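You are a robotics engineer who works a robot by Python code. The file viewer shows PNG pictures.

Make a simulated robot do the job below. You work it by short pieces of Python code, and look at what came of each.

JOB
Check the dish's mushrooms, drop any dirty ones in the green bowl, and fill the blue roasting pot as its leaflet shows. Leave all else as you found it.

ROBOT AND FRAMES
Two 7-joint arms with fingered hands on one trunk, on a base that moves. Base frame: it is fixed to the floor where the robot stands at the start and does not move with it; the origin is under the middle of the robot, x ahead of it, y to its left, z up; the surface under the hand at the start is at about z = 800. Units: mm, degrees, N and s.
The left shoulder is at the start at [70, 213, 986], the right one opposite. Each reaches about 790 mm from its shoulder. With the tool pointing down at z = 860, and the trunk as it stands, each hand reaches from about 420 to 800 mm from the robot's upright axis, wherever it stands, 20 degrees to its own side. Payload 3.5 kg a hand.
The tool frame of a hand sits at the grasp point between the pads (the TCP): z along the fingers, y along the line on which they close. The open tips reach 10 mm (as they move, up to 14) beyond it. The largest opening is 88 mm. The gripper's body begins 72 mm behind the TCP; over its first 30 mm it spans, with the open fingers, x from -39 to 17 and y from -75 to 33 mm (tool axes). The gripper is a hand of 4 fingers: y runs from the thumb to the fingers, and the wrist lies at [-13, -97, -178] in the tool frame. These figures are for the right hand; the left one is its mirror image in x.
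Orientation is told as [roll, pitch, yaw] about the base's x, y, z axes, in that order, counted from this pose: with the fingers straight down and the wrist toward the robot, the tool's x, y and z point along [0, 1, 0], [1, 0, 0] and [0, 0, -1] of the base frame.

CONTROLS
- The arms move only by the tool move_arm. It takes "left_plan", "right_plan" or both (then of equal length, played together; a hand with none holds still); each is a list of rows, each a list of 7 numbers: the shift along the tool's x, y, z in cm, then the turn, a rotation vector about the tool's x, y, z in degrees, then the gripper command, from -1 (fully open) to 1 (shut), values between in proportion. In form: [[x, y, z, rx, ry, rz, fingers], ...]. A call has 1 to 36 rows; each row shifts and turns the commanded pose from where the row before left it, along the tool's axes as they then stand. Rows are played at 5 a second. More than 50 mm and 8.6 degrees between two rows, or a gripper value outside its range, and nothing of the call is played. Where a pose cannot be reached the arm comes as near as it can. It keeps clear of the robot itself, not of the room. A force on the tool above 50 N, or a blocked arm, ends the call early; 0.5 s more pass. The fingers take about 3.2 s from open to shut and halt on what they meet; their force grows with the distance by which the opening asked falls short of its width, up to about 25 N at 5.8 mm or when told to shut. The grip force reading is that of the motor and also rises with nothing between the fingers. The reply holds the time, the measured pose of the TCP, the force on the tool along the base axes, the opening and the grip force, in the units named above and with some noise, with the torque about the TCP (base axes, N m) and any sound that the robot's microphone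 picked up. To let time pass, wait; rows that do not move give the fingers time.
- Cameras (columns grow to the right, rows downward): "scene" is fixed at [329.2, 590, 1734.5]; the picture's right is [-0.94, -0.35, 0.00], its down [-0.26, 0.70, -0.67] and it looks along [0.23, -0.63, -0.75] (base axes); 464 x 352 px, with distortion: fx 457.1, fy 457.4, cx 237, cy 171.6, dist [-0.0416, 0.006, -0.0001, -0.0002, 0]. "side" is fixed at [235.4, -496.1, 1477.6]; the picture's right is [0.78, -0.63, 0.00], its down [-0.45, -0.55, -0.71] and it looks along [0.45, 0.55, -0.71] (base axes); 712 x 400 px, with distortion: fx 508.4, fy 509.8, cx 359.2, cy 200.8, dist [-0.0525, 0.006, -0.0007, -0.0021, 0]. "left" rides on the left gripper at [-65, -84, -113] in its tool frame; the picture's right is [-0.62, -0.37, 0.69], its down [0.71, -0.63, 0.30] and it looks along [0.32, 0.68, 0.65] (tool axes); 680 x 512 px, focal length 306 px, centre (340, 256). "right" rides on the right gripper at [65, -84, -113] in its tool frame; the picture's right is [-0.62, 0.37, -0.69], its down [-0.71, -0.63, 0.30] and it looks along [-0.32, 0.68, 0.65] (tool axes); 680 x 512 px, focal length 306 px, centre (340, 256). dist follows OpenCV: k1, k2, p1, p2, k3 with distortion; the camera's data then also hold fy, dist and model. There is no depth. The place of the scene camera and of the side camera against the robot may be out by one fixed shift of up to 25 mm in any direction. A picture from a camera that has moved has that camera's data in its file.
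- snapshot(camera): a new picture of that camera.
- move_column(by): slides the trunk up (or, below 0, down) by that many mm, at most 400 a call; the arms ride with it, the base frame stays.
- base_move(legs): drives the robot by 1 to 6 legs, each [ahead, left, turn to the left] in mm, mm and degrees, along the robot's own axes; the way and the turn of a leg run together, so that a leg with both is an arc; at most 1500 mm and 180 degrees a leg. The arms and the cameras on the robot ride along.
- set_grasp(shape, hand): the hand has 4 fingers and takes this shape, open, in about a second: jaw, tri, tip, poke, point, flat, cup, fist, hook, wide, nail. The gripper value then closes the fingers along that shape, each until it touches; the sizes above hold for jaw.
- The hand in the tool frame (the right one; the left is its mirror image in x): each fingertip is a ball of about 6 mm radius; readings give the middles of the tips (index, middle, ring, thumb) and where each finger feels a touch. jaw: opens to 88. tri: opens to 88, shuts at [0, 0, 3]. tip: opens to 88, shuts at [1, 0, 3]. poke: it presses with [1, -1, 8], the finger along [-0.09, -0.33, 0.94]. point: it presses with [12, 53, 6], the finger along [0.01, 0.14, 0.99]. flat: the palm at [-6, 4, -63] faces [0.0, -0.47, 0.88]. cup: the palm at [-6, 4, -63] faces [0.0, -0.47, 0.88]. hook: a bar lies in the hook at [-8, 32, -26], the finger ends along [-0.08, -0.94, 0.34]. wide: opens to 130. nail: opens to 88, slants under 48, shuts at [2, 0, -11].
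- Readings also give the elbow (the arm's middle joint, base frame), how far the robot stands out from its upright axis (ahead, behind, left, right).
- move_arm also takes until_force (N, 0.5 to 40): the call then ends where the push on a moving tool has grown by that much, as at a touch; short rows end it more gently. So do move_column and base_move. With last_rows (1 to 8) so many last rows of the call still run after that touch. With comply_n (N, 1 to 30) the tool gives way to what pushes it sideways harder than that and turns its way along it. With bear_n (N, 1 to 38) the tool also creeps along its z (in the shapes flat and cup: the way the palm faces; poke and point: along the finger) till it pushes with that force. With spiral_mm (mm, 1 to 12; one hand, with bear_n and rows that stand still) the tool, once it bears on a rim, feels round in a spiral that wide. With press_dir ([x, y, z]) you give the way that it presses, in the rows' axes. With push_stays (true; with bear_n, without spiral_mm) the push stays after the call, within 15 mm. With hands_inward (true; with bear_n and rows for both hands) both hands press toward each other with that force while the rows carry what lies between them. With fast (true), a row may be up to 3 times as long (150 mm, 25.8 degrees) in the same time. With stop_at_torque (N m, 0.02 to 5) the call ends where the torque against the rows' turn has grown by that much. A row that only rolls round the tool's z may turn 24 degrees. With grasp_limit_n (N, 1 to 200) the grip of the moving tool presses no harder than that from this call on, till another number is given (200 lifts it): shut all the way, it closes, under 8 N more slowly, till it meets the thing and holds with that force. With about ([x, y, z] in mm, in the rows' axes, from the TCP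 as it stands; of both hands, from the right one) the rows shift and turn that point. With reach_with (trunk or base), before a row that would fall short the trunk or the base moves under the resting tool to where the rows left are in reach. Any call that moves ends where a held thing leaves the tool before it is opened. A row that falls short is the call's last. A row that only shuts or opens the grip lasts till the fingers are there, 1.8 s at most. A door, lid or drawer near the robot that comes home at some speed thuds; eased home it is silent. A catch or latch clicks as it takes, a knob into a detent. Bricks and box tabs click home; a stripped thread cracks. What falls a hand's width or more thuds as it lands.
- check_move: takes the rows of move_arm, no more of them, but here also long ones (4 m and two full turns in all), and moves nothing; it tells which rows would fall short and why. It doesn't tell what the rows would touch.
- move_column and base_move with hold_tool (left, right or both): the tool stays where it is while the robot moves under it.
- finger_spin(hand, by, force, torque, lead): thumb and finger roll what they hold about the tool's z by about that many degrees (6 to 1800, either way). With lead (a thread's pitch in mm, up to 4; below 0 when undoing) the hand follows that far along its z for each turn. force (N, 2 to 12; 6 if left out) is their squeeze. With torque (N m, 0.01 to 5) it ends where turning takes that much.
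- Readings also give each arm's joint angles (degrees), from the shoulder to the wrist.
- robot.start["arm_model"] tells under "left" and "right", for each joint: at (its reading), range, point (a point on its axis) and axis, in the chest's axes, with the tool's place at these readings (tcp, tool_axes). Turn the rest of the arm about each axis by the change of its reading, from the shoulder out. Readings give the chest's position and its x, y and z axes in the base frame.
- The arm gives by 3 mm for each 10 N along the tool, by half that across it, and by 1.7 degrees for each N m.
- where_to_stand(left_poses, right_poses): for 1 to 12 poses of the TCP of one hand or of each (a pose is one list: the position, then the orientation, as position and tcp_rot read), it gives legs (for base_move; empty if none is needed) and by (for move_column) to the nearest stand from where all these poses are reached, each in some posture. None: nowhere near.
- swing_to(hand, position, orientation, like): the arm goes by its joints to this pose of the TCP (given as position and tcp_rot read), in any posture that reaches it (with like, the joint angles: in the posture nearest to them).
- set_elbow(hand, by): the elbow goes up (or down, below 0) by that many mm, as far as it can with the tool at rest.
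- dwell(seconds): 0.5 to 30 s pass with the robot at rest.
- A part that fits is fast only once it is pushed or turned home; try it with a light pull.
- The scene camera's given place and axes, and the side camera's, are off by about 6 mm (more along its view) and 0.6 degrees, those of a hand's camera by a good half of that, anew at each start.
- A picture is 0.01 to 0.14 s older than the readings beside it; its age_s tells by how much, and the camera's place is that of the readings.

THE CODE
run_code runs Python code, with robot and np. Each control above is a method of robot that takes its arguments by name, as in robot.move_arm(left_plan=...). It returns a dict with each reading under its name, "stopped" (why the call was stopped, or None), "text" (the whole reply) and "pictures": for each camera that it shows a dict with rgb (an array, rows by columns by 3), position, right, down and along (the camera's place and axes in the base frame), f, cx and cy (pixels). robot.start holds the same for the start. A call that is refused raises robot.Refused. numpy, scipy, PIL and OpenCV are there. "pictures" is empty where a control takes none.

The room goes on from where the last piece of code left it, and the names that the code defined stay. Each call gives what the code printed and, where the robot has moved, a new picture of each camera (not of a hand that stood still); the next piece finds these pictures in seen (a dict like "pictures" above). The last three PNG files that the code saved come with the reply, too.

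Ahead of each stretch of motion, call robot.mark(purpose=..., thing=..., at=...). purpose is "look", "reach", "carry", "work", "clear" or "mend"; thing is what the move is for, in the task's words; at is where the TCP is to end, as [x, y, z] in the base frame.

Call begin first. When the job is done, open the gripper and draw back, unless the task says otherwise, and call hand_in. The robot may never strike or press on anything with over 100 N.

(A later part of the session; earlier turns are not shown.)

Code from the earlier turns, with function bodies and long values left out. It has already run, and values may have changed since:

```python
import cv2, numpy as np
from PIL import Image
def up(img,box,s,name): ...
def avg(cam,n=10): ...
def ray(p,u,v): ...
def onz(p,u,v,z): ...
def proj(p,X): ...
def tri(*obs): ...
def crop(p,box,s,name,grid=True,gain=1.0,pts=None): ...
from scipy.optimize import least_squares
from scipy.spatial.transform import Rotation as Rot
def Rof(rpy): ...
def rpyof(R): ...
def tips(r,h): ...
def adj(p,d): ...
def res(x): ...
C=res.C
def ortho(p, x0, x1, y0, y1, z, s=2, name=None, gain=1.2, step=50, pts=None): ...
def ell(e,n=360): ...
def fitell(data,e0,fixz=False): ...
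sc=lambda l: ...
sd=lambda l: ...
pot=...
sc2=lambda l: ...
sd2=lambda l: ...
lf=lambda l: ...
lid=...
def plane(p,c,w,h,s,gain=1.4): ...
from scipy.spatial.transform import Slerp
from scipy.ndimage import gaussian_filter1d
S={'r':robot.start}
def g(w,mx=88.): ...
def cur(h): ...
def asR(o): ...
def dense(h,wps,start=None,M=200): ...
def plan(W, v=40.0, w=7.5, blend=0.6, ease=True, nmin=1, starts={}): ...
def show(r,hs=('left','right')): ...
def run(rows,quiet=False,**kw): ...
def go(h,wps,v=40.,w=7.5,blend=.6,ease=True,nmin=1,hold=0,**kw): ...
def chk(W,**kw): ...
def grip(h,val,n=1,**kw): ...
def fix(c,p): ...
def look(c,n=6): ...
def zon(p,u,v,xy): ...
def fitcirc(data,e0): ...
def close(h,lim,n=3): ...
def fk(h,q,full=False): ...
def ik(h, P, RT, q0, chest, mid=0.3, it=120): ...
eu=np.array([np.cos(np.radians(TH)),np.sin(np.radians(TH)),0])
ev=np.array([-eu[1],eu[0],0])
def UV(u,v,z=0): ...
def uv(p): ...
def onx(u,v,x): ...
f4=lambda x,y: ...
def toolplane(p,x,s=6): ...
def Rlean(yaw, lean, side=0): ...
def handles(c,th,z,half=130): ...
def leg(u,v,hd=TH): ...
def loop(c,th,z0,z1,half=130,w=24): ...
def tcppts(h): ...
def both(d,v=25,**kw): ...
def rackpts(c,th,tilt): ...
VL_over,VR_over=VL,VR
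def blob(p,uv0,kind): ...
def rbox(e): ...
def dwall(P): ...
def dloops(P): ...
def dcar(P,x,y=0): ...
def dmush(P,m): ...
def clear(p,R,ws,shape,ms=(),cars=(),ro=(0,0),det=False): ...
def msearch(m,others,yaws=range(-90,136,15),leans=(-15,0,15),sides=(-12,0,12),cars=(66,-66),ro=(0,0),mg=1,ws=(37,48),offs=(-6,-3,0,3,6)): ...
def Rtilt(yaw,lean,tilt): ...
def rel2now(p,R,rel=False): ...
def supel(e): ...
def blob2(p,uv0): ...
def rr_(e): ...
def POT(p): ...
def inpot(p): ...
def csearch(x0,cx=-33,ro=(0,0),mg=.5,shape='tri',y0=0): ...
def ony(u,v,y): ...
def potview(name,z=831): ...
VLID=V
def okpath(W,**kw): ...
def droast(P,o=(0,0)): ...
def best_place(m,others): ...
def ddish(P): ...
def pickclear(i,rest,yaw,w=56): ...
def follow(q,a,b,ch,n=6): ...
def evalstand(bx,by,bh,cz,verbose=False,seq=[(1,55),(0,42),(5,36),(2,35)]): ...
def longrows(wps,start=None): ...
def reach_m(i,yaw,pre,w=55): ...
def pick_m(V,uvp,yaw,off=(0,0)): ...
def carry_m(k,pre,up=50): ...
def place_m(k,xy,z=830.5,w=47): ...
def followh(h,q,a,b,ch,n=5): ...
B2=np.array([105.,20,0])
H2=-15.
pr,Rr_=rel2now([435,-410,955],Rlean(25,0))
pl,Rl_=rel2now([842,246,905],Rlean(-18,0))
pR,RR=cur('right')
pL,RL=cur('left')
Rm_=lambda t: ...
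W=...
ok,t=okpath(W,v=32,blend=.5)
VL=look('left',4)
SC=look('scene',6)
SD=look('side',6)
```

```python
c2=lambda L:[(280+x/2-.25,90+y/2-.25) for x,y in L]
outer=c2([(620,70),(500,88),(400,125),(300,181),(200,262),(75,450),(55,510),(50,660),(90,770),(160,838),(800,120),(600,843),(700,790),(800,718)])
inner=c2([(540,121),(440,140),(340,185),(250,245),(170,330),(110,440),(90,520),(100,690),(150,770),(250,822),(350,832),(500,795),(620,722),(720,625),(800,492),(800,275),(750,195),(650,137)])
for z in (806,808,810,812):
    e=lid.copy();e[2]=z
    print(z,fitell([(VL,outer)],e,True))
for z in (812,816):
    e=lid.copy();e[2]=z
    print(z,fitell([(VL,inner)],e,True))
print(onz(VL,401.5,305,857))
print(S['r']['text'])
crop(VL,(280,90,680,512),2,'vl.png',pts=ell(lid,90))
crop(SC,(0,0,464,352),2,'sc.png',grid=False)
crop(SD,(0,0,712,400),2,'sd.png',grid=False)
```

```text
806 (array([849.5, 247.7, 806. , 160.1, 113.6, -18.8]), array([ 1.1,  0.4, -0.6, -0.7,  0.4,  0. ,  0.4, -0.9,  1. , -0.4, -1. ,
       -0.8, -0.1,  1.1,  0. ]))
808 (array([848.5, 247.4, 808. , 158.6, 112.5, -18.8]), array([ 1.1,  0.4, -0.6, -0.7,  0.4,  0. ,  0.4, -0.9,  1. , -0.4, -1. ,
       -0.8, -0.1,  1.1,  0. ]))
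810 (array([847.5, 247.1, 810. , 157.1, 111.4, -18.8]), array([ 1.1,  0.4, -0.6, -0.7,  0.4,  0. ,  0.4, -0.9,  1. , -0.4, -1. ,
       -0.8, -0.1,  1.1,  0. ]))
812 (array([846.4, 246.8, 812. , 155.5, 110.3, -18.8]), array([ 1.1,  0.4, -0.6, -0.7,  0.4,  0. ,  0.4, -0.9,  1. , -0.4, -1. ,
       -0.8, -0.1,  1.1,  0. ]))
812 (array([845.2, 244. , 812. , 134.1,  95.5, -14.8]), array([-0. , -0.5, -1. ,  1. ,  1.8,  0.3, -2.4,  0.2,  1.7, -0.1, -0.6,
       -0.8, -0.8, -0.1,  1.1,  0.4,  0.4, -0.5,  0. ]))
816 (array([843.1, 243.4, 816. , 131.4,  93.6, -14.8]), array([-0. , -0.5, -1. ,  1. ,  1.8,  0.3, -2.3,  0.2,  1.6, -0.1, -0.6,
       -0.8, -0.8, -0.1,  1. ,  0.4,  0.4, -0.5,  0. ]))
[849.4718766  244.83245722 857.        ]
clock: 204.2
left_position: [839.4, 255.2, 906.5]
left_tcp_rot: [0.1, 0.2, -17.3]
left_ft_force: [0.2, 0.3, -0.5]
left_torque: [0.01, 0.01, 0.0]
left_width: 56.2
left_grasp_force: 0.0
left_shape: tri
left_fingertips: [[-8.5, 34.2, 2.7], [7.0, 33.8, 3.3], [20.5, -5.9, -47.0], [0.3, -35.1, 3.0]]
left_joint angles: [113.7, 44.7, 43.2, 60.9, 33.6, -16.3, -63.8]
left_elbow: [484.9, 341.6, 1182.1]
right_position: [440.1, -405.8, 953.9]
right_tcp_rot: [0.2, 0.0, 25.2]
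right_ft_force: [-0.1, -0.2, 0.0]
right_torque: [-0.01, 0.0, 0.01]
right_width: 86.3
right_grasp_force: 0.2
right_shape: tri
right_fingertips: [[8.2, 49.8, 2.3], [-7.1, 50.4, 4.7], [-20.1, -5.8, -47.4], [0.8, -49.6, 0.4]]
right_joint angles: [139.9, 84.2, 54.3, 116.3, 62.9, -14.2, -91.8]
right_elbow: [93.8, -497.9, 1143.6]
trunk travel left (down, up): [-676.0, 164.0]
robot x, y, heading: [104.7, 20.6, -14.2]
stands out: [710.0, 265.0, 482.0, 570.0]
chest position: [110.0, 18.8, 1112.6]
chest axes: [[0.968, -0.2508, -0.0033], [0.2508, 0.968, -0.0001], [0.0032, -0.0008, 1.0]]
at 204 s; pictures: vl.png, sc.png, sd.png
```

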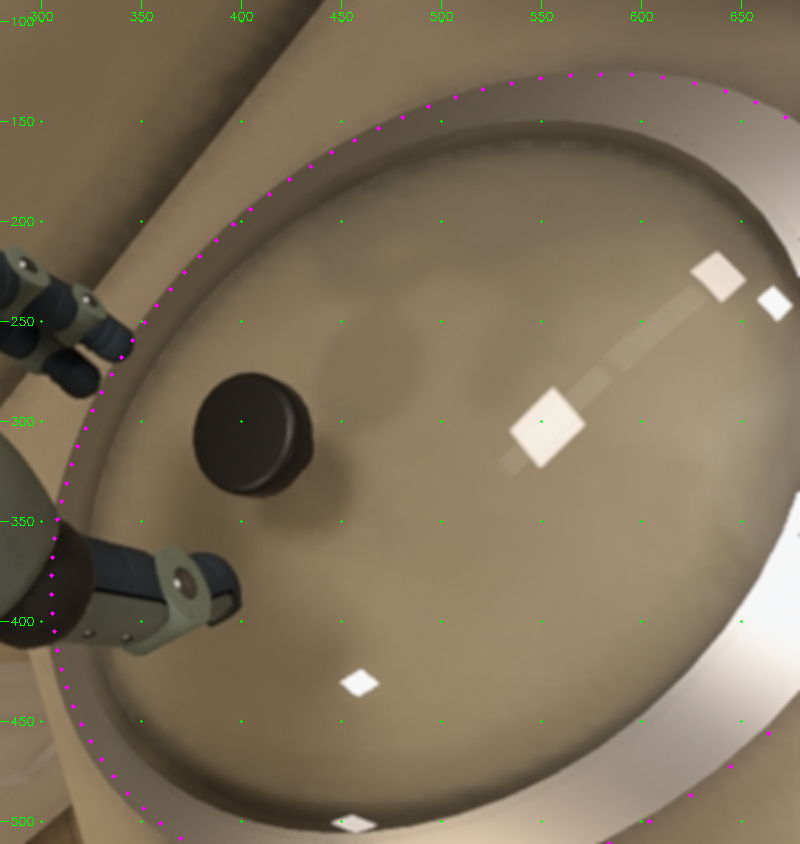

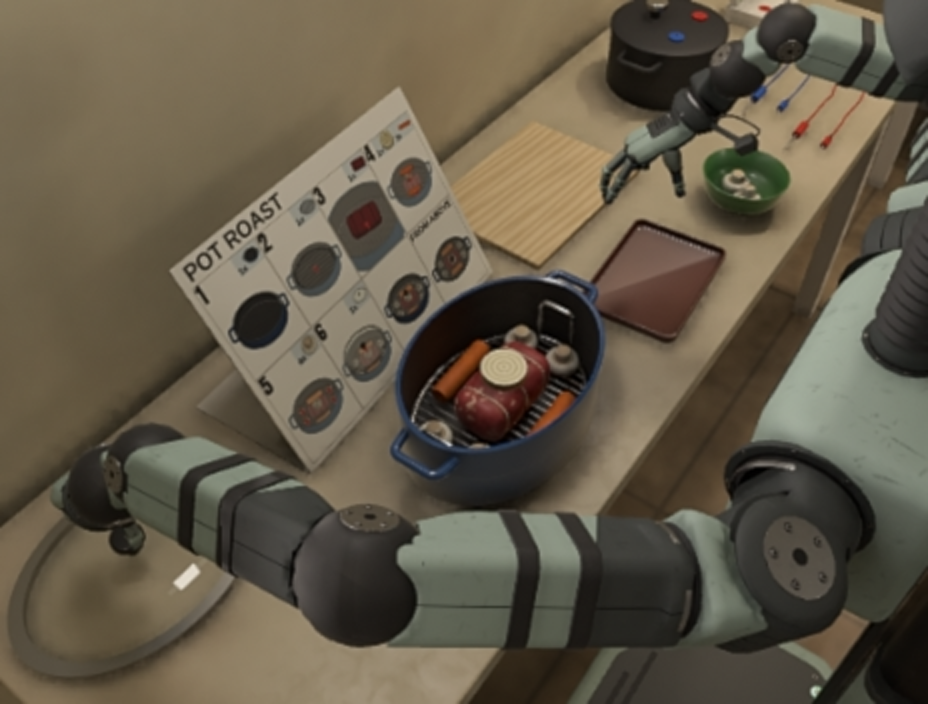

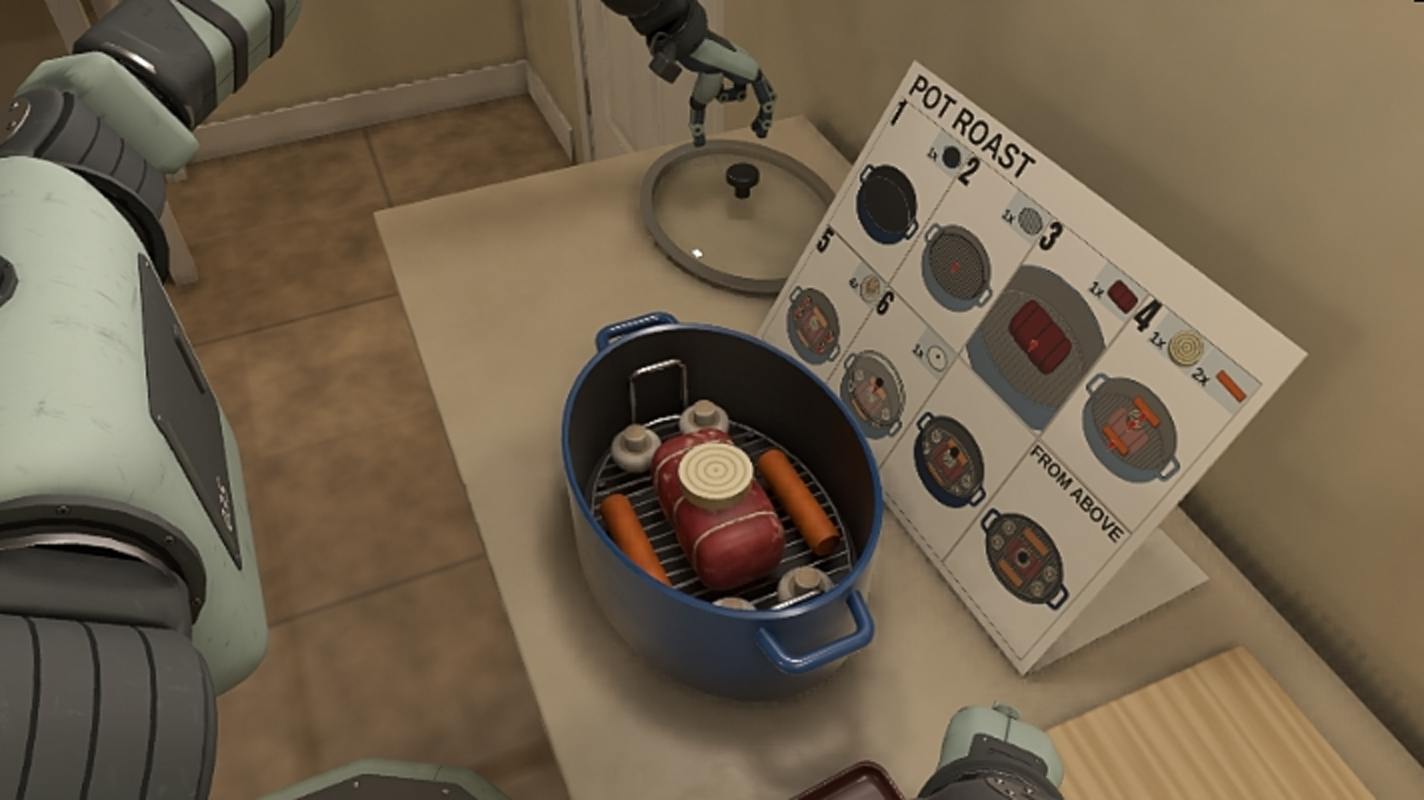

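```python
crop(VL,(365,265,450,350),10,'a.png',gain=1.8)
crop(SD,(350,70,395,115),18,'b.png',gain=1.8)
print(tri((VL,402.5,305.3),(SD,371,86.3)))
print(VL['position'],SD['position'])
```

```text
(array([848.1, 244.8, 856.6]), [0.7, 0.7])
[ 742.09218963  216.50944978 1014.00152645] [ 218.69071331 -494.58931885 1471.65569692]
at 204 s; pictures: a.png, b.png
```

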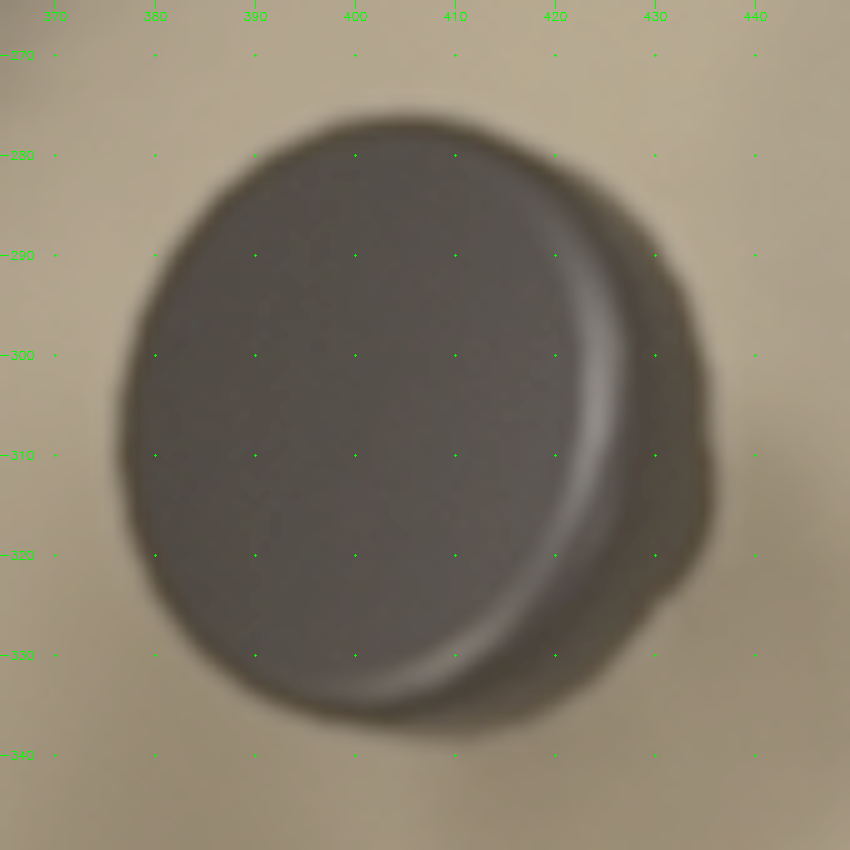

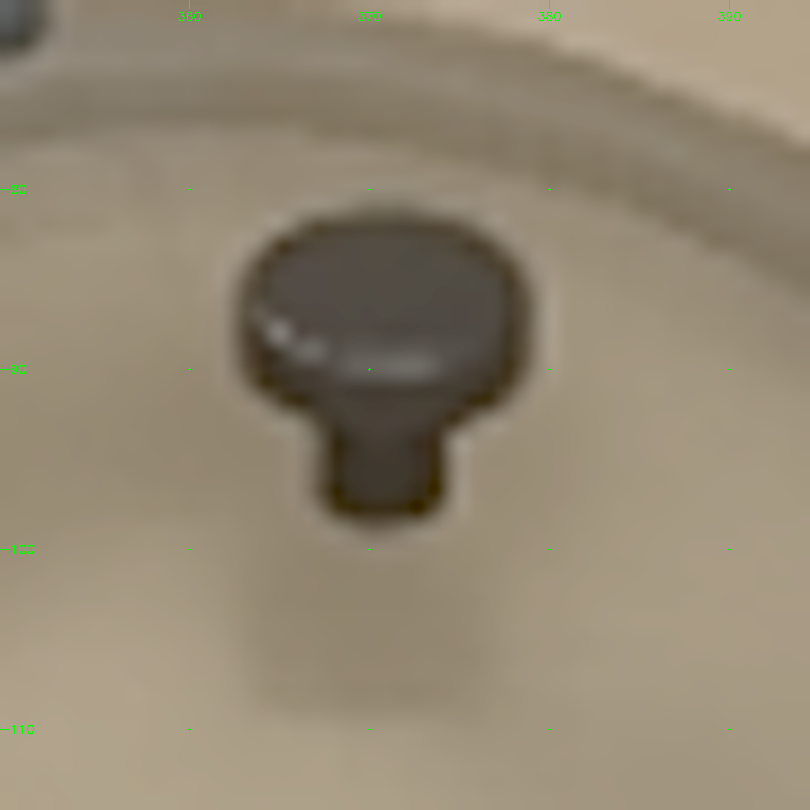

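```python
RL=Rlean(-17.3,0)
K=np.array([847.6,244.9,845.5])
robot.mark(purpose='reach',thing='lid',at=K.tolist())
W=[(K+[-1,1.5,28],RL,g(56)),(K,RL,g(52))]
print(okpath({'left':W},v=20))
r=go('left',W,v=20)
print(cur('left')[0]-K)
if not r['stopped'] and np.linalg.norm(cur('left')[0]-K)<4:
    r=close('left',22,3)
    print(r['text'])
```

```text
(True, 'every row is in reach')
t 205.7 stopped: None | base [104.8, 20.7, -14.2] chest z 1112.6
left [847.1, 246.7, 844.3] [0.1, 0.2, -17.3] F [-0.1, 0.2, -0.7] T [-0.01, -0.02, 0.02] w 51.6 gf 0.1 
  tips [[-8.0, 31.9, 3.3], [7.1, 32.3, 3.1], [21.0, -6.6, -46.3], [0.4, -32.3, 3.3]] q [103.9, 42.0, 43.5, 56.2, 26.2, -14.7, -61.8]
   left joints allow a turn about the tool's z of : [30.0, -60.0]
[-0.5  1.8 -1.2]
t 208.8 stopped: None | base [104.8, 20.7, -14.2] chest z 1112.4
left [847.2, 245.4, 845.5] [0.2, 0.2, -17.3] F [0.4, 0.2, -0.4] T [0.03, -0.01, 0.0] w 21.5 gf 18.9 
  tips [[-7.5, 17.1, 2.7], [7.1, 13.6, 2.0], [20.9, -3.4, -55.4], [-1.7, -15.9, 2.4]] q [104.3, 42.1, 43.4, 56.8, 26.4, -14.5, -61.7]
   left_mean force : [0.1, -0.03, -0.14]
   left_touch : [[-6.8, 21.2, -7.1], [4.8, 13.6, -0.8], None, [-1.8, -15.6, -7.4]]
   right_mean force : [-0.16, 0.05, 0.08]
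   left joints allow a turn about the tool's z of : [30.0, -60.0]
clock: 208.8
left_position: [847.2, 245.4, 845.5]
left_tcp_rot: [0.2, 0.2, -17.3]
left_ft_force: [0.4, 0.2, -0.4]
left_mean force: [0.1, -0.03, -0.14]
left_torque: [0.03, -0.01, 0.0]
left_width: 21.5
left_grasp_force: 18.9
left_shape: tri
left_fingertips: [[-7.5, 17.1, 2.7], [7.1, 13.6, 2.0], [20.9, -3.4, -55.4], [-1.7, -15.9, 2.4]]
left_touch: [[-6.8, 21.2, -7.1], [4.8, 13.6, -0.8], -, [-1.8, -15.6, -7.4]]
left_joint angles: [104.3, 42.1, 43.4, 56.8, 26.4, -14.5, -61.7]
left_elbow: [496.5, 329.9, 1149.3]
right_position: [440.1, -405.5, 954.1]
right_tcp_rot: [0.2, 0.0, 25.2]
right_ft_force: [-0.6, -0.5, -0.2]
right_mean force: [-0.16, 0.05, 0.08]
right_torque: [0.04, 0.03, -0.01]
right_width: 86.3
right_grasp_force: 0.0
right_shape: tri
right_fingertips: [[8.2, 49.8, 2.3], [-7.1, 50.4, 4.7], [-20.1, -5.8, -47.4], [0.8, -49.6, 0.4]]
right_joint angles: [140.0, 84.4, 54.3, 116.4, 63.1, -14.2, -91.8]
right_elbow: [92.3, -495.2, 1142.4]
left joints allow a turn about the tool's z of: [30.0, -60.0]
trunk travel left (down, up): [-676.0, 164.0]
robot x, y, heading: [104.8, 20.7, -14.2]
stands out: [708.0, 265.0, 471.0, 570.0]
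chest position: [110.7, 20.3, 1112.4]
chest axes: [[0.968, -0.2508, -0.004], [0.2508, 0.968, -0.0003], [0.0039, -0.0007, 1.0]]
at 209 s; pictures: scene, left, side
```

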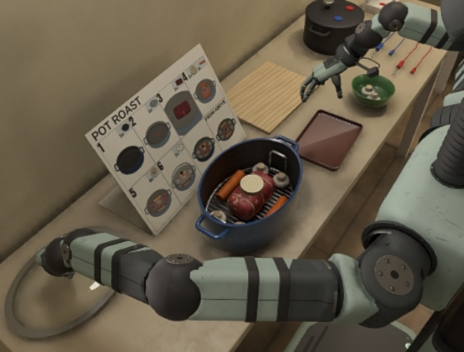

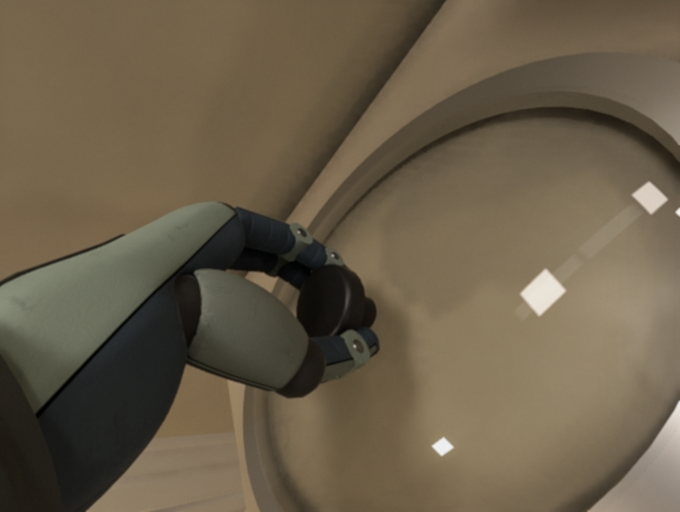

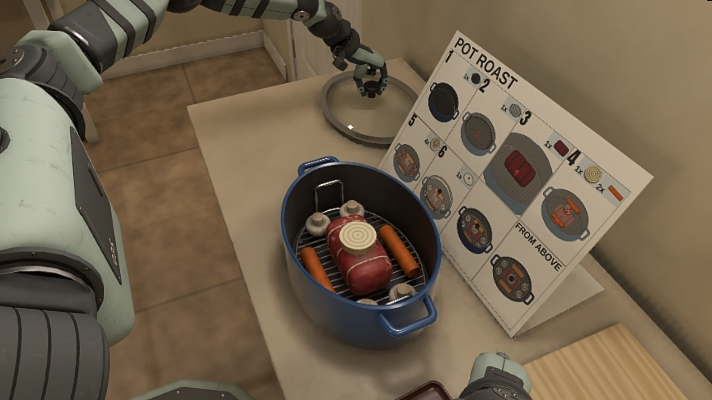

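```python
G0=look('left',4); P0=cur('left')
robot.mark(purpose='carry',thing='lid',at=[534,-97.6,950])
W=[(K+[-1,1,14],RL,1),(K+[-8,5,32],RL,1)]
r=go('left',W,v=9)
G1=look('left',4); P1=cur('left')
Image.fromarray(np.hstack([G0['rgb'][:,200:],G1['rgb'][:,200:]])).resize((1440,768)).save('a.png')
SD=look('side',6);crop(SD,(300,20,460,160),6,'b.png',gain=1.3)
```

```text
t 211.1 stopped: None | base [104.8, 20.7, -14.2] chest z 1112.4
left [839.3, 250.5, 877.4] [-0.5, 0.2, -17.4] F [0.0, -0.1, -5.6] T [0.0, 0.01, 0.04] w 21.0 gf 22.0 
  tips [[-7.5, 17.1, 2.7], [8.3, 12.4, 1.5], [20.9, -3.4, -55.4], [0.3, -13.8, 0.2]] q [110.5, 44.5, 42.4, 61.6, 29.6, -14.6, -61.9]
   left_touch : [[-7.2, 21.8, -8.4], [5.5, 13.6, -0.8], None, [0.4, -15.0, -8.0]]
   left joints allow a turn about the tool's z of : [40.0, -70.0]
at 211 s; pictures: scene, left, side, a.png, b.png
```

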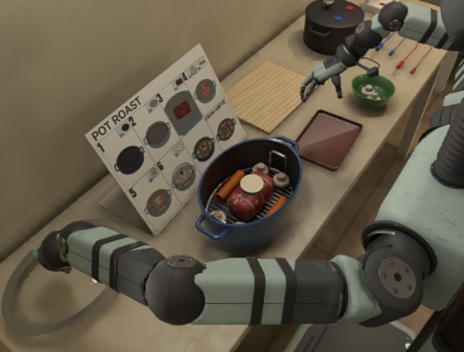

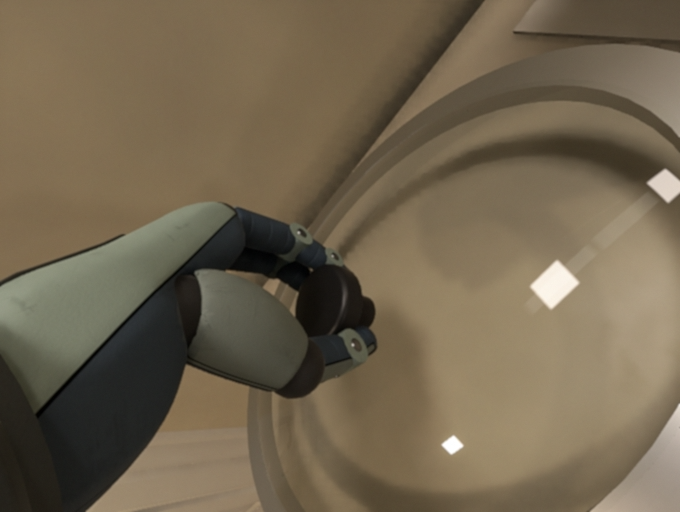

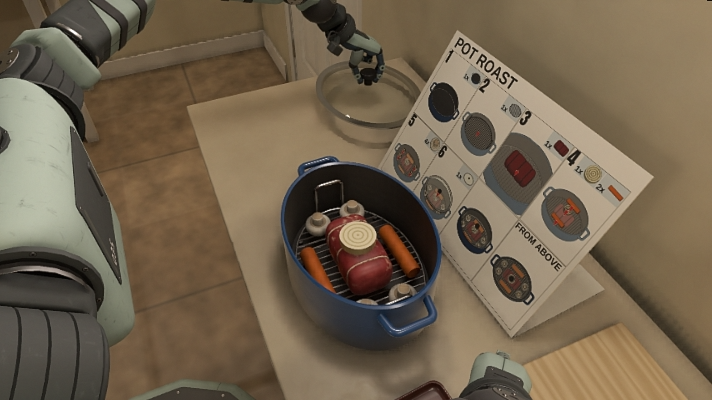

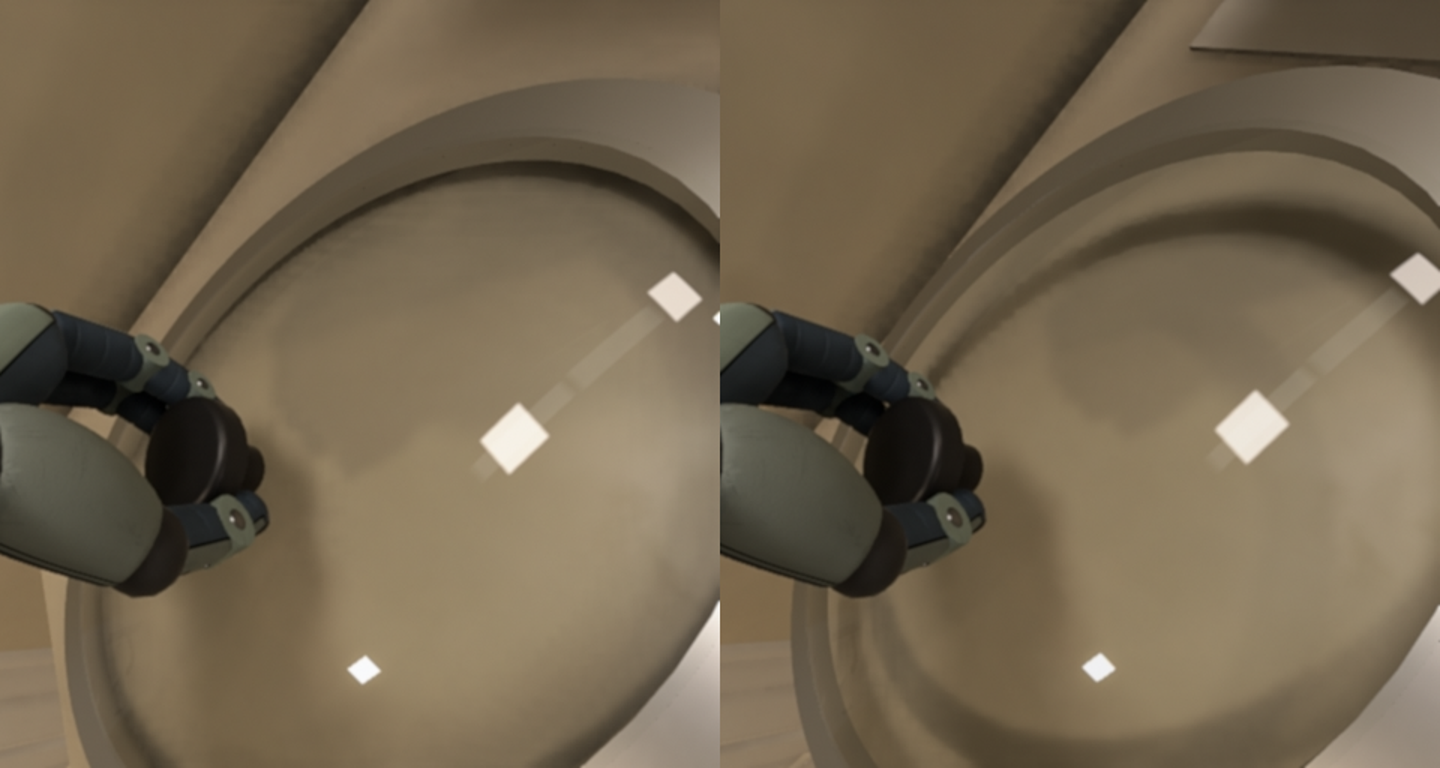

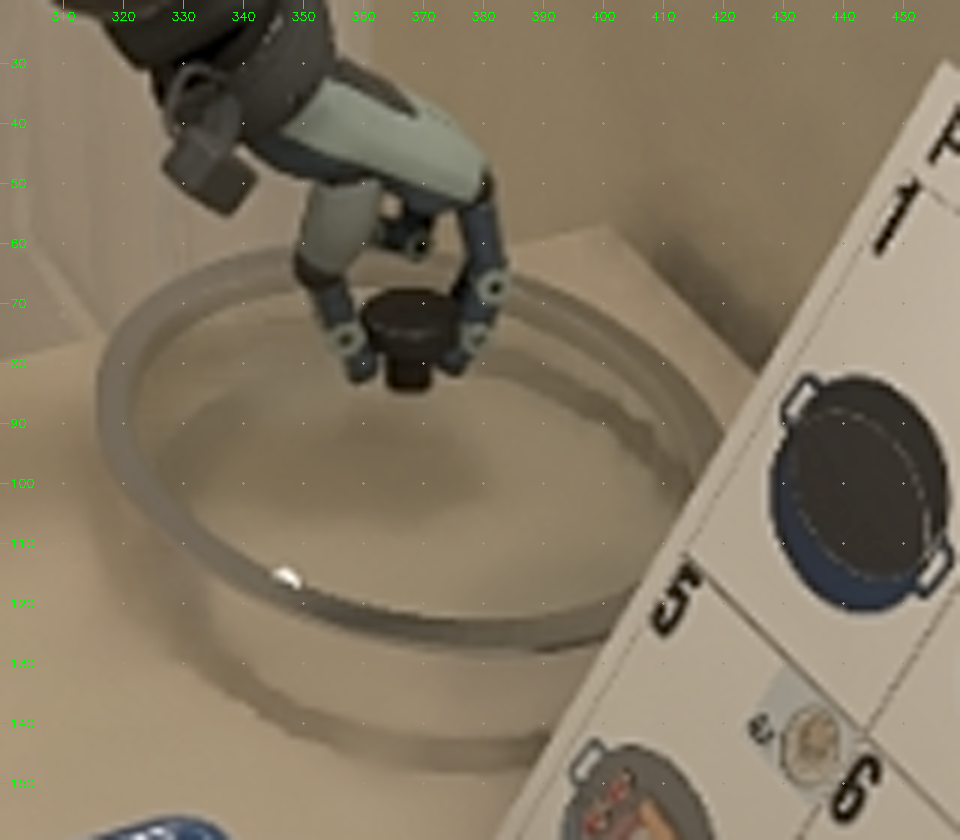

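```python
from scipy.ndimage import map_coordinates, gaussian_filter
def edges(pic,P,rng=6,thr=3,sig=1.0,sign=0):
    # P: closed 3D curve; strongest edge along the image normal
    uvp=np.array(proj(pic,P));img=np.stack([gaussian_filter(pic['rgb'][...,c].astype(float),sig) for c in range(3)],-1)
    H,Wd=img.shape[:2];t=np.roll(uvp,-1,0)-np.roll(uvp,1,0);n=np.c_[t[:,1],-t[:,0]];n/=np.linalg.norm(n,axis=1)[:,None]
    c=np.array(proj(pic,[P.mean(0)]))[0];n*=np.sign(((uvp-c)*n).sum(1))[:,None]
    s=np.arange(-rng,rng+.01,.25);out=[]
    for q,m in zip(uvp,n):
        if not(rng+2<q[0]<Wd-rng-2 and rng+2<q[1]<H-rng-2):continue
        xy=q+s[:,None]*m
        v=np.stack([map_coordinates(img[...,c],[xy[:,1],xy[:,0]],order=1) for c in range(3)],1)
        d=np.gradient(gaussian_filter1d(v,2,axis=0),.25,axis=0);gm=np.linalg.norm(d,axis=1)
        if sign: gm=gm*(np.sign(d.sum(1))==sign)
        i=gm.argmax()
        if gm[i]>thr and 1<i<len(s)-2: out.append(xy[i])
    return np.array(out)
def draw(pic,sets,box,s,name,gain=1.3):
    crop(pic,box,s,name,grid=False,gain=gain);c=np.array(Image.open(name))
    for pts,col in sets:
        for u,v in pts:
            if abs(u)<1e4 and abs(v)<1e4: cv2.circle(c,(int((u-box[0]+.5)*s),int((v-box[1]+.5)*s)),2,col,-1)
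    Image.fromarray(c).save(name)
crop(G0,(230,30,680,512),2,'a.png',gain=1.3)
crop(G1,(230,30,680,512),2,'b.png',gain=1.3)
```

```text
at 211 s; pictures: a.png, b.png
```

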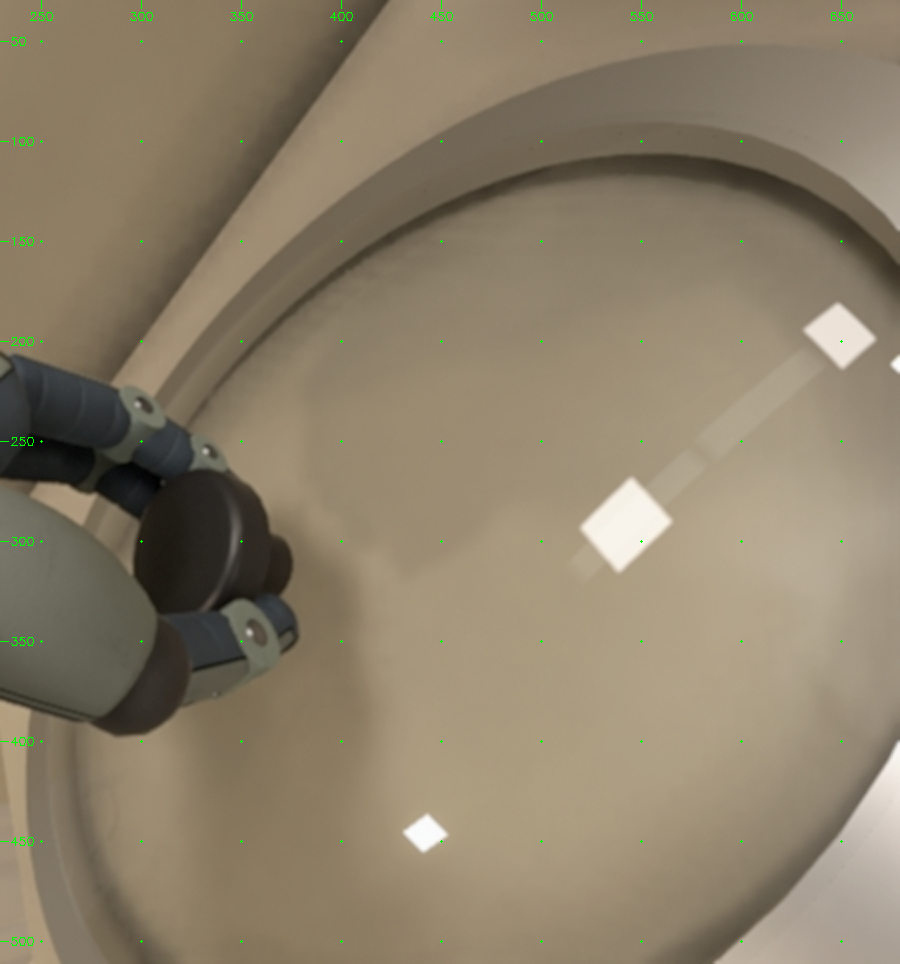

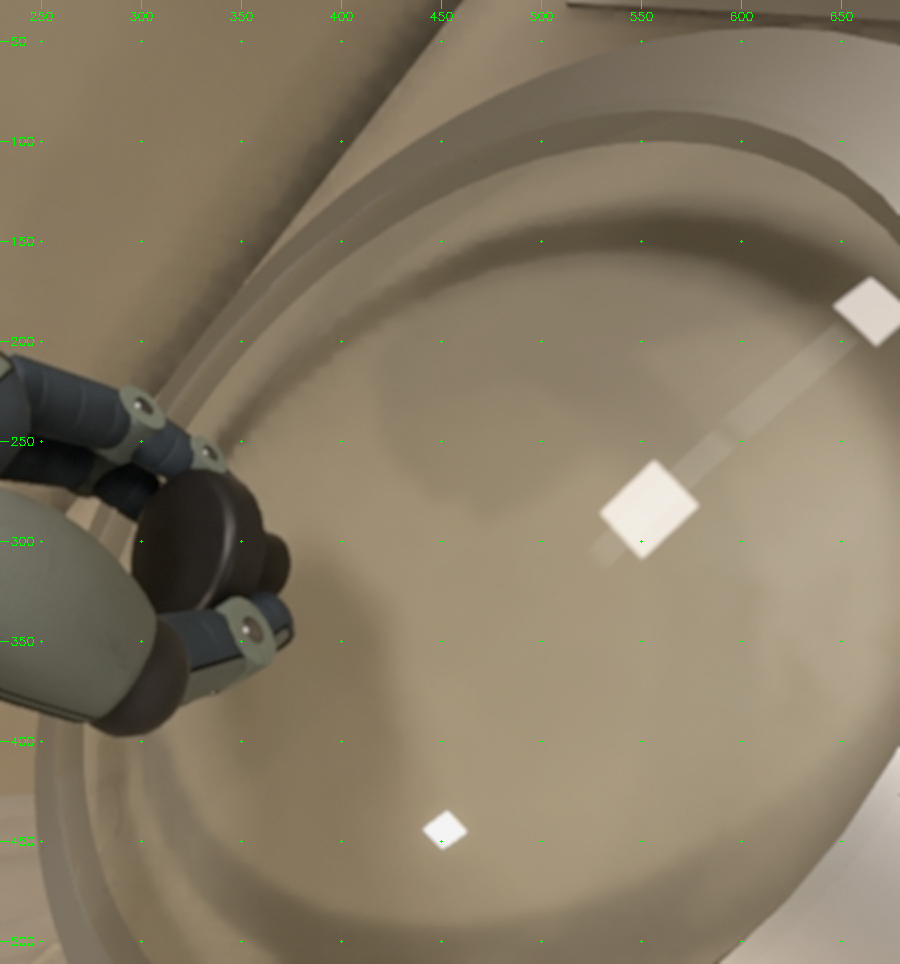

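```python
c3=lambda L:np.array([(230+x/2-.25,30+y/2-.25) for x,y in L])
D0=[c3([(760,45),(640,56),(540,85),(440,133),(340,200),(240,293),(170,375),(28,760),(30,850),(52,950),(890,62)]),
 c3([(650,122),(560,131),(480,156),(760,140),(840,180),(895,227),(897,742),(840,832),(780,905),(718,961),(47,790),(55,860),(85,950)]),
 c3([(650,154),(560,162),(460,196),(360,252),(260,335),(200,402),(760,171),(850,215)])]
D1=[c3([(790,28),(660,41),(560,72),(440,134),(340,203),(250,284),(170,378),(35,770),(40,860),(66,958),(895,44)]),
 c3([(660,111),(560,123),(470,155),(780,130),(850,170),(897,214),(897,748),(840,836),(780,907),(723,961),(53,790),(92,955)]),
 c3([(660,141),(560,154),(460,192),(360,251),(260,337),(200,405),(780,161),(860,205),(83,770),(90,850),(128,955)])]
DV=[np.array(outer),np.array(c2([(540,121),(440,135),(250,822),(350,832),(500,795),(620,722),(720,625),(800,492),(800,275),(750,195),(650,137)])),np.array(c2([(540,138),(440,152),(650,155)]))]
def rays(pic,uvs): 
    o=np.array(pic['position']);return o,np.array([onz(pic,u,v,700)-o for u,v in uvs])
def eres(ray,c,R,a,b,z):
    o,d=ray;o=R.T@(o-c);d=d@R;t=(z-o[2])/d[:,2];X=o+t[:,None]*d
    f=np.hypot(X[:,0]/b,X[:,1]/a);gq=np.hypot(X[:,0]/b**2,X[:,1]/a**2)/f
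    return (f-1)/gq
RV=[rays(VL,x) for x in DV];RG0=[rays(G0,x) for x in D0];RG1=[rays(G1,x) for x in D1]
Re=lambda r,p,y:Rot.from_euler('xyz',[r,p,y],degrees=True).as_matrix()
def curves(m): return [(m[0],m[1],m[2]),(m[3],m[4],m[5]),(m[6],m[7],0)]
def res(x):
    m=x[:8];out=[]
    for RR,c,R in ((RV,np.r_[x[8:10],800],Re(0,0,x[10])),(RG0,np.r_[x[8:10],800],Re(0,0,x[10])),(RG1,x[11:14],Re(*x[14:17]))):
        for ray,cv in zip(RR,curves(m)): out+=list(eres(ray,c,R,*cv))
    k0=P0[1].T@(np.r_[x[8:10],852]-P0[0]);k1=P1[1].T@(x[11:14]+Re(*x[14:17])@[0,0,52]-P1[0])
    out+=list((k1-k0-[0,.3,-.5])*1.5)
    return out
q=least_squares(res,[157,112,810-800,136,96,14,138,98,847.5,245,-17,839,250,832,0,0,-17],loss='soft_l1')
print(q.x.round(1));print(np.round(q.fun,1))
LM=q.x[:8]
```

```text
[ 1.563e+02  1.140e+02  1.090e+01  1.354e+02  9.870e+01  1.510e+01
  1.380e+02  1.020e+02  8.480e+02  2.428e+02 -1.600e+01  8.392e+02
  2.465e+02  8.340e+02 -2.000e+00  6.000e-01 -1.550e+01]
[-4.7 -7.  -8.5 -8.1 -5.4 -0.1  2.   2.9  3.5  0.5 -3.5 -1.6 -0.8  0.7
 -4.5 -4.4 -0.1 -0.4 -0.8 -1.1 -0.6  0.3 -0.9 -1.5 -3.5 -4.7 -3.9 -4.7
  1.6  2.5  2.9  2.6  2.1  0.6  1.  -3.5 -2.5 -1.1  1.3  1.   1.2  0.8
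  0.6  0.6  0.8  0.6  0.7  0.8  0.7 -2.4 -0.6  1.6  0.5  1.2  0.6  0.1
 -0.3  0.3  0.  -0.1  0.8  0.9  0.5 -1.  -0.9  0.4  2.6 -0.8 -1.1 -1.6
  0.3  0.1  0.1 -0.6  0.4  0.  -0.  -0.  -0.   0.   0.1 -0.1  2.8  0.3
  0.4 -0.6 -0.9 -0.3  1.6 -0.3 -0.8  0.1  2.5  3.9  0.2 -0.4 -2.3]
at 211 s; pictures: none, as the robot has not moved
```

```python
def res(x):
    m=x[:8];out=[]
    for RR,c,R in ((RV,np.r_[x[17:19],800],Re(0,0,x[19])),(RG0,np.r_[x[8:10],800],Re(0,0,x[10])),(RG1,x[11:14],Re(*x[14:17]))):
        for ray,cv in zip(RR,curves(m)): out+=list(eres(ray,c,R,*cv))
    k0=P0[1].T@(np.r_[x[8:10],852]-P0[0]);k1=P1[1].T@(x[11:14]+Re(*x[14:17])@[0,0,52]-P1[0])
    out+=list((k1-k0-[0,.3,-.5])*1.5)
    out+=[(x[17]-848)*.5,(x[18]-244.8)*.5,(x[8]-847.5)*.5,(x[9]-244.3)*.5]
    return out
q=least_squares(res,[157,112,810-800,136,96,14,138,98,847.5,245,-17,839,250,832,0,0,-17,847.5,245,-17],loss='soft_l1')
np.set_printoptions(suppress=True)
print(q.x.round(1));print(np.round(q.fun,1))
for nm,pic,D in (('VL',VL,DV),('G0',G0,D0)):
    for k,z in ((0,810),(1,814)):
        e=lid.copy();e[2]=z;print(nm,k,fitell([(pic,D[k])],e,True))
print(G0['position'],G1['position'])
```

```text
[155.6 112.5  11.3 135.3  97.6  15.2 137.4 102.3 846.2 242.  -13.1 838.
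 246.  833.9  -1.6   0.1 -14.3 847.9 246.2 -18.4]
[ 0.2 -1.4 -3.1 -3.7 -2.7 -1.7 -0.5 -0.3  1.7 -0.1 -0.7 -1.3 -0.6  0.8
  0.1  0.6 -0.6 -0.5 -0.9 -1.2 -0.8  0.2  0.   0.4 -0.   0.3  0.8 -0.6
  0.4  0.9  1.4  1.5  1.9  1.9  3.6  0.1 -0.5 -1.1  0.8 -0.6 -0.4 -0.6
 -0.4  0.   0.6  1.   0.9  0.9  0.6 -0.1  0.3  0.9 -0.6 -0.1 -0.7 -0.7
  0.1  1.6 -0.6 -0.3  1.1  1.1  0.6 -0.8 -0.6  0.8  3.  -0.9 -1.5 -2.1
  0.7 -0.2 -0.1 -0.6  0.1 -0.2 -0.3  0.   0.   0.   0.1 -0.2  2.1  0.5
  0.4 -0.8 -1.3 -0.8  1.2 -0.  -0.6  0.6  2.8  3.7  0.3 -0.4 -2.2 -0.1
  0.7 -0.6 -1.2]
VL 0 (array([847.5, 247.1, 810. , 157.1, 111.4, -18.8]), array([ 1.1,  0.4, -0.6, -0.7,  0.4,  0. ,  0.4, -0.9,  1. , -0.4, -1. ,
       -0.8, -0.1,  1.1,  0. ]))
VL 1 (array([851.7, 248.2, 814. , 139. ,  99.6, -20.6]), array([-0.1,  0.1, -0.2,  0.4,  0.2, -0.4, -0.3,  0.4, -0.2,  0.2, -0.2,
        0. ]))
G0 0 (array([847.5, 241.4, 810. , 157. , 115.8, -13.8]), array([-0.3,  0.1,  0.3,  0. , -0.1, -0.8,  0.7, -0.2,  0.1,  0. ,  0. ,
        0. ]))
G0 1 (array([846.2, 242.8, 814. , 136.6,  98.5, -13. ]), array([-0.2,  0.2,  0.1, -0.3, -0.1,  0.4,  0.2,  0.1, -0. , -0.3, -0.1,
       -0. ,  0.2,  0. ]))
[749.46996433 206.31936052 952.28375814] [741.5891316  211.78241305 985.51463789]
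at 211 s; pictures: none, as the robot has not moved
```

```python
p,R=cur('left')
RH=Rot.from_euler('xyz',[1.4,0,-0.3],degrees=True).as_matrix()@R
H=np.array([535.0,-94.5,982.])
def uvp(u,v,z): 
    return np.r_[u*np.array(eu)[:2]+v*np.array(ev)[:2],z]
W=[(uvp(690,470,925),RH,1),(uvp(560,455,990),RH,1),(uvp(540,300,998),RH,1),(H+[8,30,12],RH,1),(H,RH,1)]
print(okpath({'left':W},v=32,blend=1.0))
Pr=plan.poses['left'][0]
# clearance to leaflet and pot
L0,L1=np.array([721,66,800.]),np.array([864,38,1065.])
leaf=np.array([L0+(L1-L0)*s-t*np.r_[np.array(ev)[:2],0] for s in np.linspace(0,1,40) for t in np.linspace(0,420,40)])
from scipy.spatial import cKDTree
TL=cKDTree(leaf);TP=cKDTree(ell([534,-97.6,914,150,110,-14.7],200))
for pp in Pr:
    E=ell([pp[0]-1,pp[1]-3.5,pp[2]-44,157,114,-14.5],90)
    print(pp.round(),round(TL.query(E)[0].min()),round(TP.query(E)[0].min()))
```

```text
(True, 'every row is in reach')
[839. 250. 877.] 55 191
[829. 255. 887.] 51 182
[807. 263. 907.] 50 165
[783. 270. 925.] 54 149
[758. 276. 940.] 64 134
[731. 280. 954.] 78 121
[705. 283. 967.] 95 110
[680. 283. 979.] 110 101
[660. 272. 987.] 117 86
[645. 251. 992.] 113 65
[632. 224. 994.] 105 44
[621. 196. 995.] 100 37
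[609. 168. 997.] 97 39
[599. 139. 997.] 95 39
[590. 110. 997.] 94 39
[582.  80. 997.] 94 39
[574.  51. 996.] 94 38
[566.  21. 996.] 94 38
[558.  -8. 995.] 93 37
[550. -37. 993.] 92 35
[543. -66. 989.] 90 31
[537. -86. 984.] 88 26
[535. -95. 982.] 87 24
at 211 s; pictures: scene, side
```

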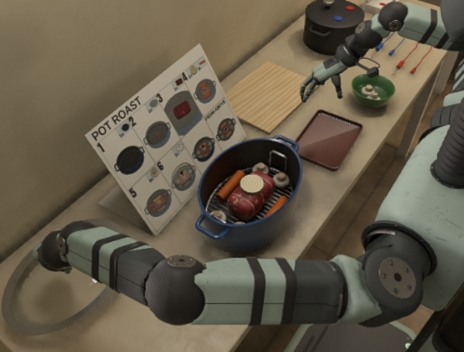

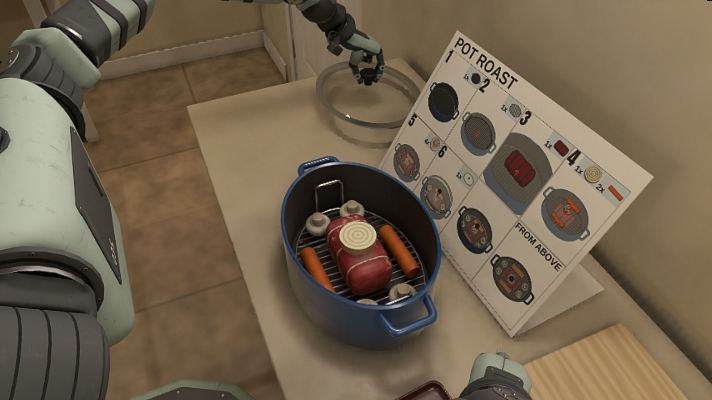

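```python
SC0=look('scene',6);SD0=look('side',6);VR0=look('right',4)
r=go('left',W,v=32,blend=1.0)
G2=look('left',4);P2=cur('left');SC=look('scene',6);SD=look('side',6);VR=look('right',4)
crop(G2,(230,30,680,512),2,'a.png',gain=1.4)
crop(SD,(260,120,470,350),4,'b.png',gain=1.3)
crop(VR,(0,0,680,512),2,'c.png',gain=1.3)
```

```text
t 216.7 stopped: None | base [104.8, 20.7, -14.2] chest z 1112.9
left [534.3, -96.3, 978.3] [1.3, 0.2, -17.6] F [0.0, -0.2, -6.1] T [-0.02, 0.01, 0.01] w 21.0 gf 22.1 
  tips [[-6.6, 15.2, 2.3], [8.3, 12.4, 1.5], [20.9, -3.4, -55.4], [-0.1, -14.5, 1.0]] q [137.0, 3.9, 65.7, 117.2, 63.7, 1.9, 17.6]
   left_touch : [[-6.9, 20.6, -7.8], [6.1, 13.0, -1.1], None, [0.2, -15.3, -8.1]]
   left joints allow a turn about the tool's z of : [190.0, -40.0]
at 217 s; pictures: scene, left, side, a.png, b.png, c.png
```

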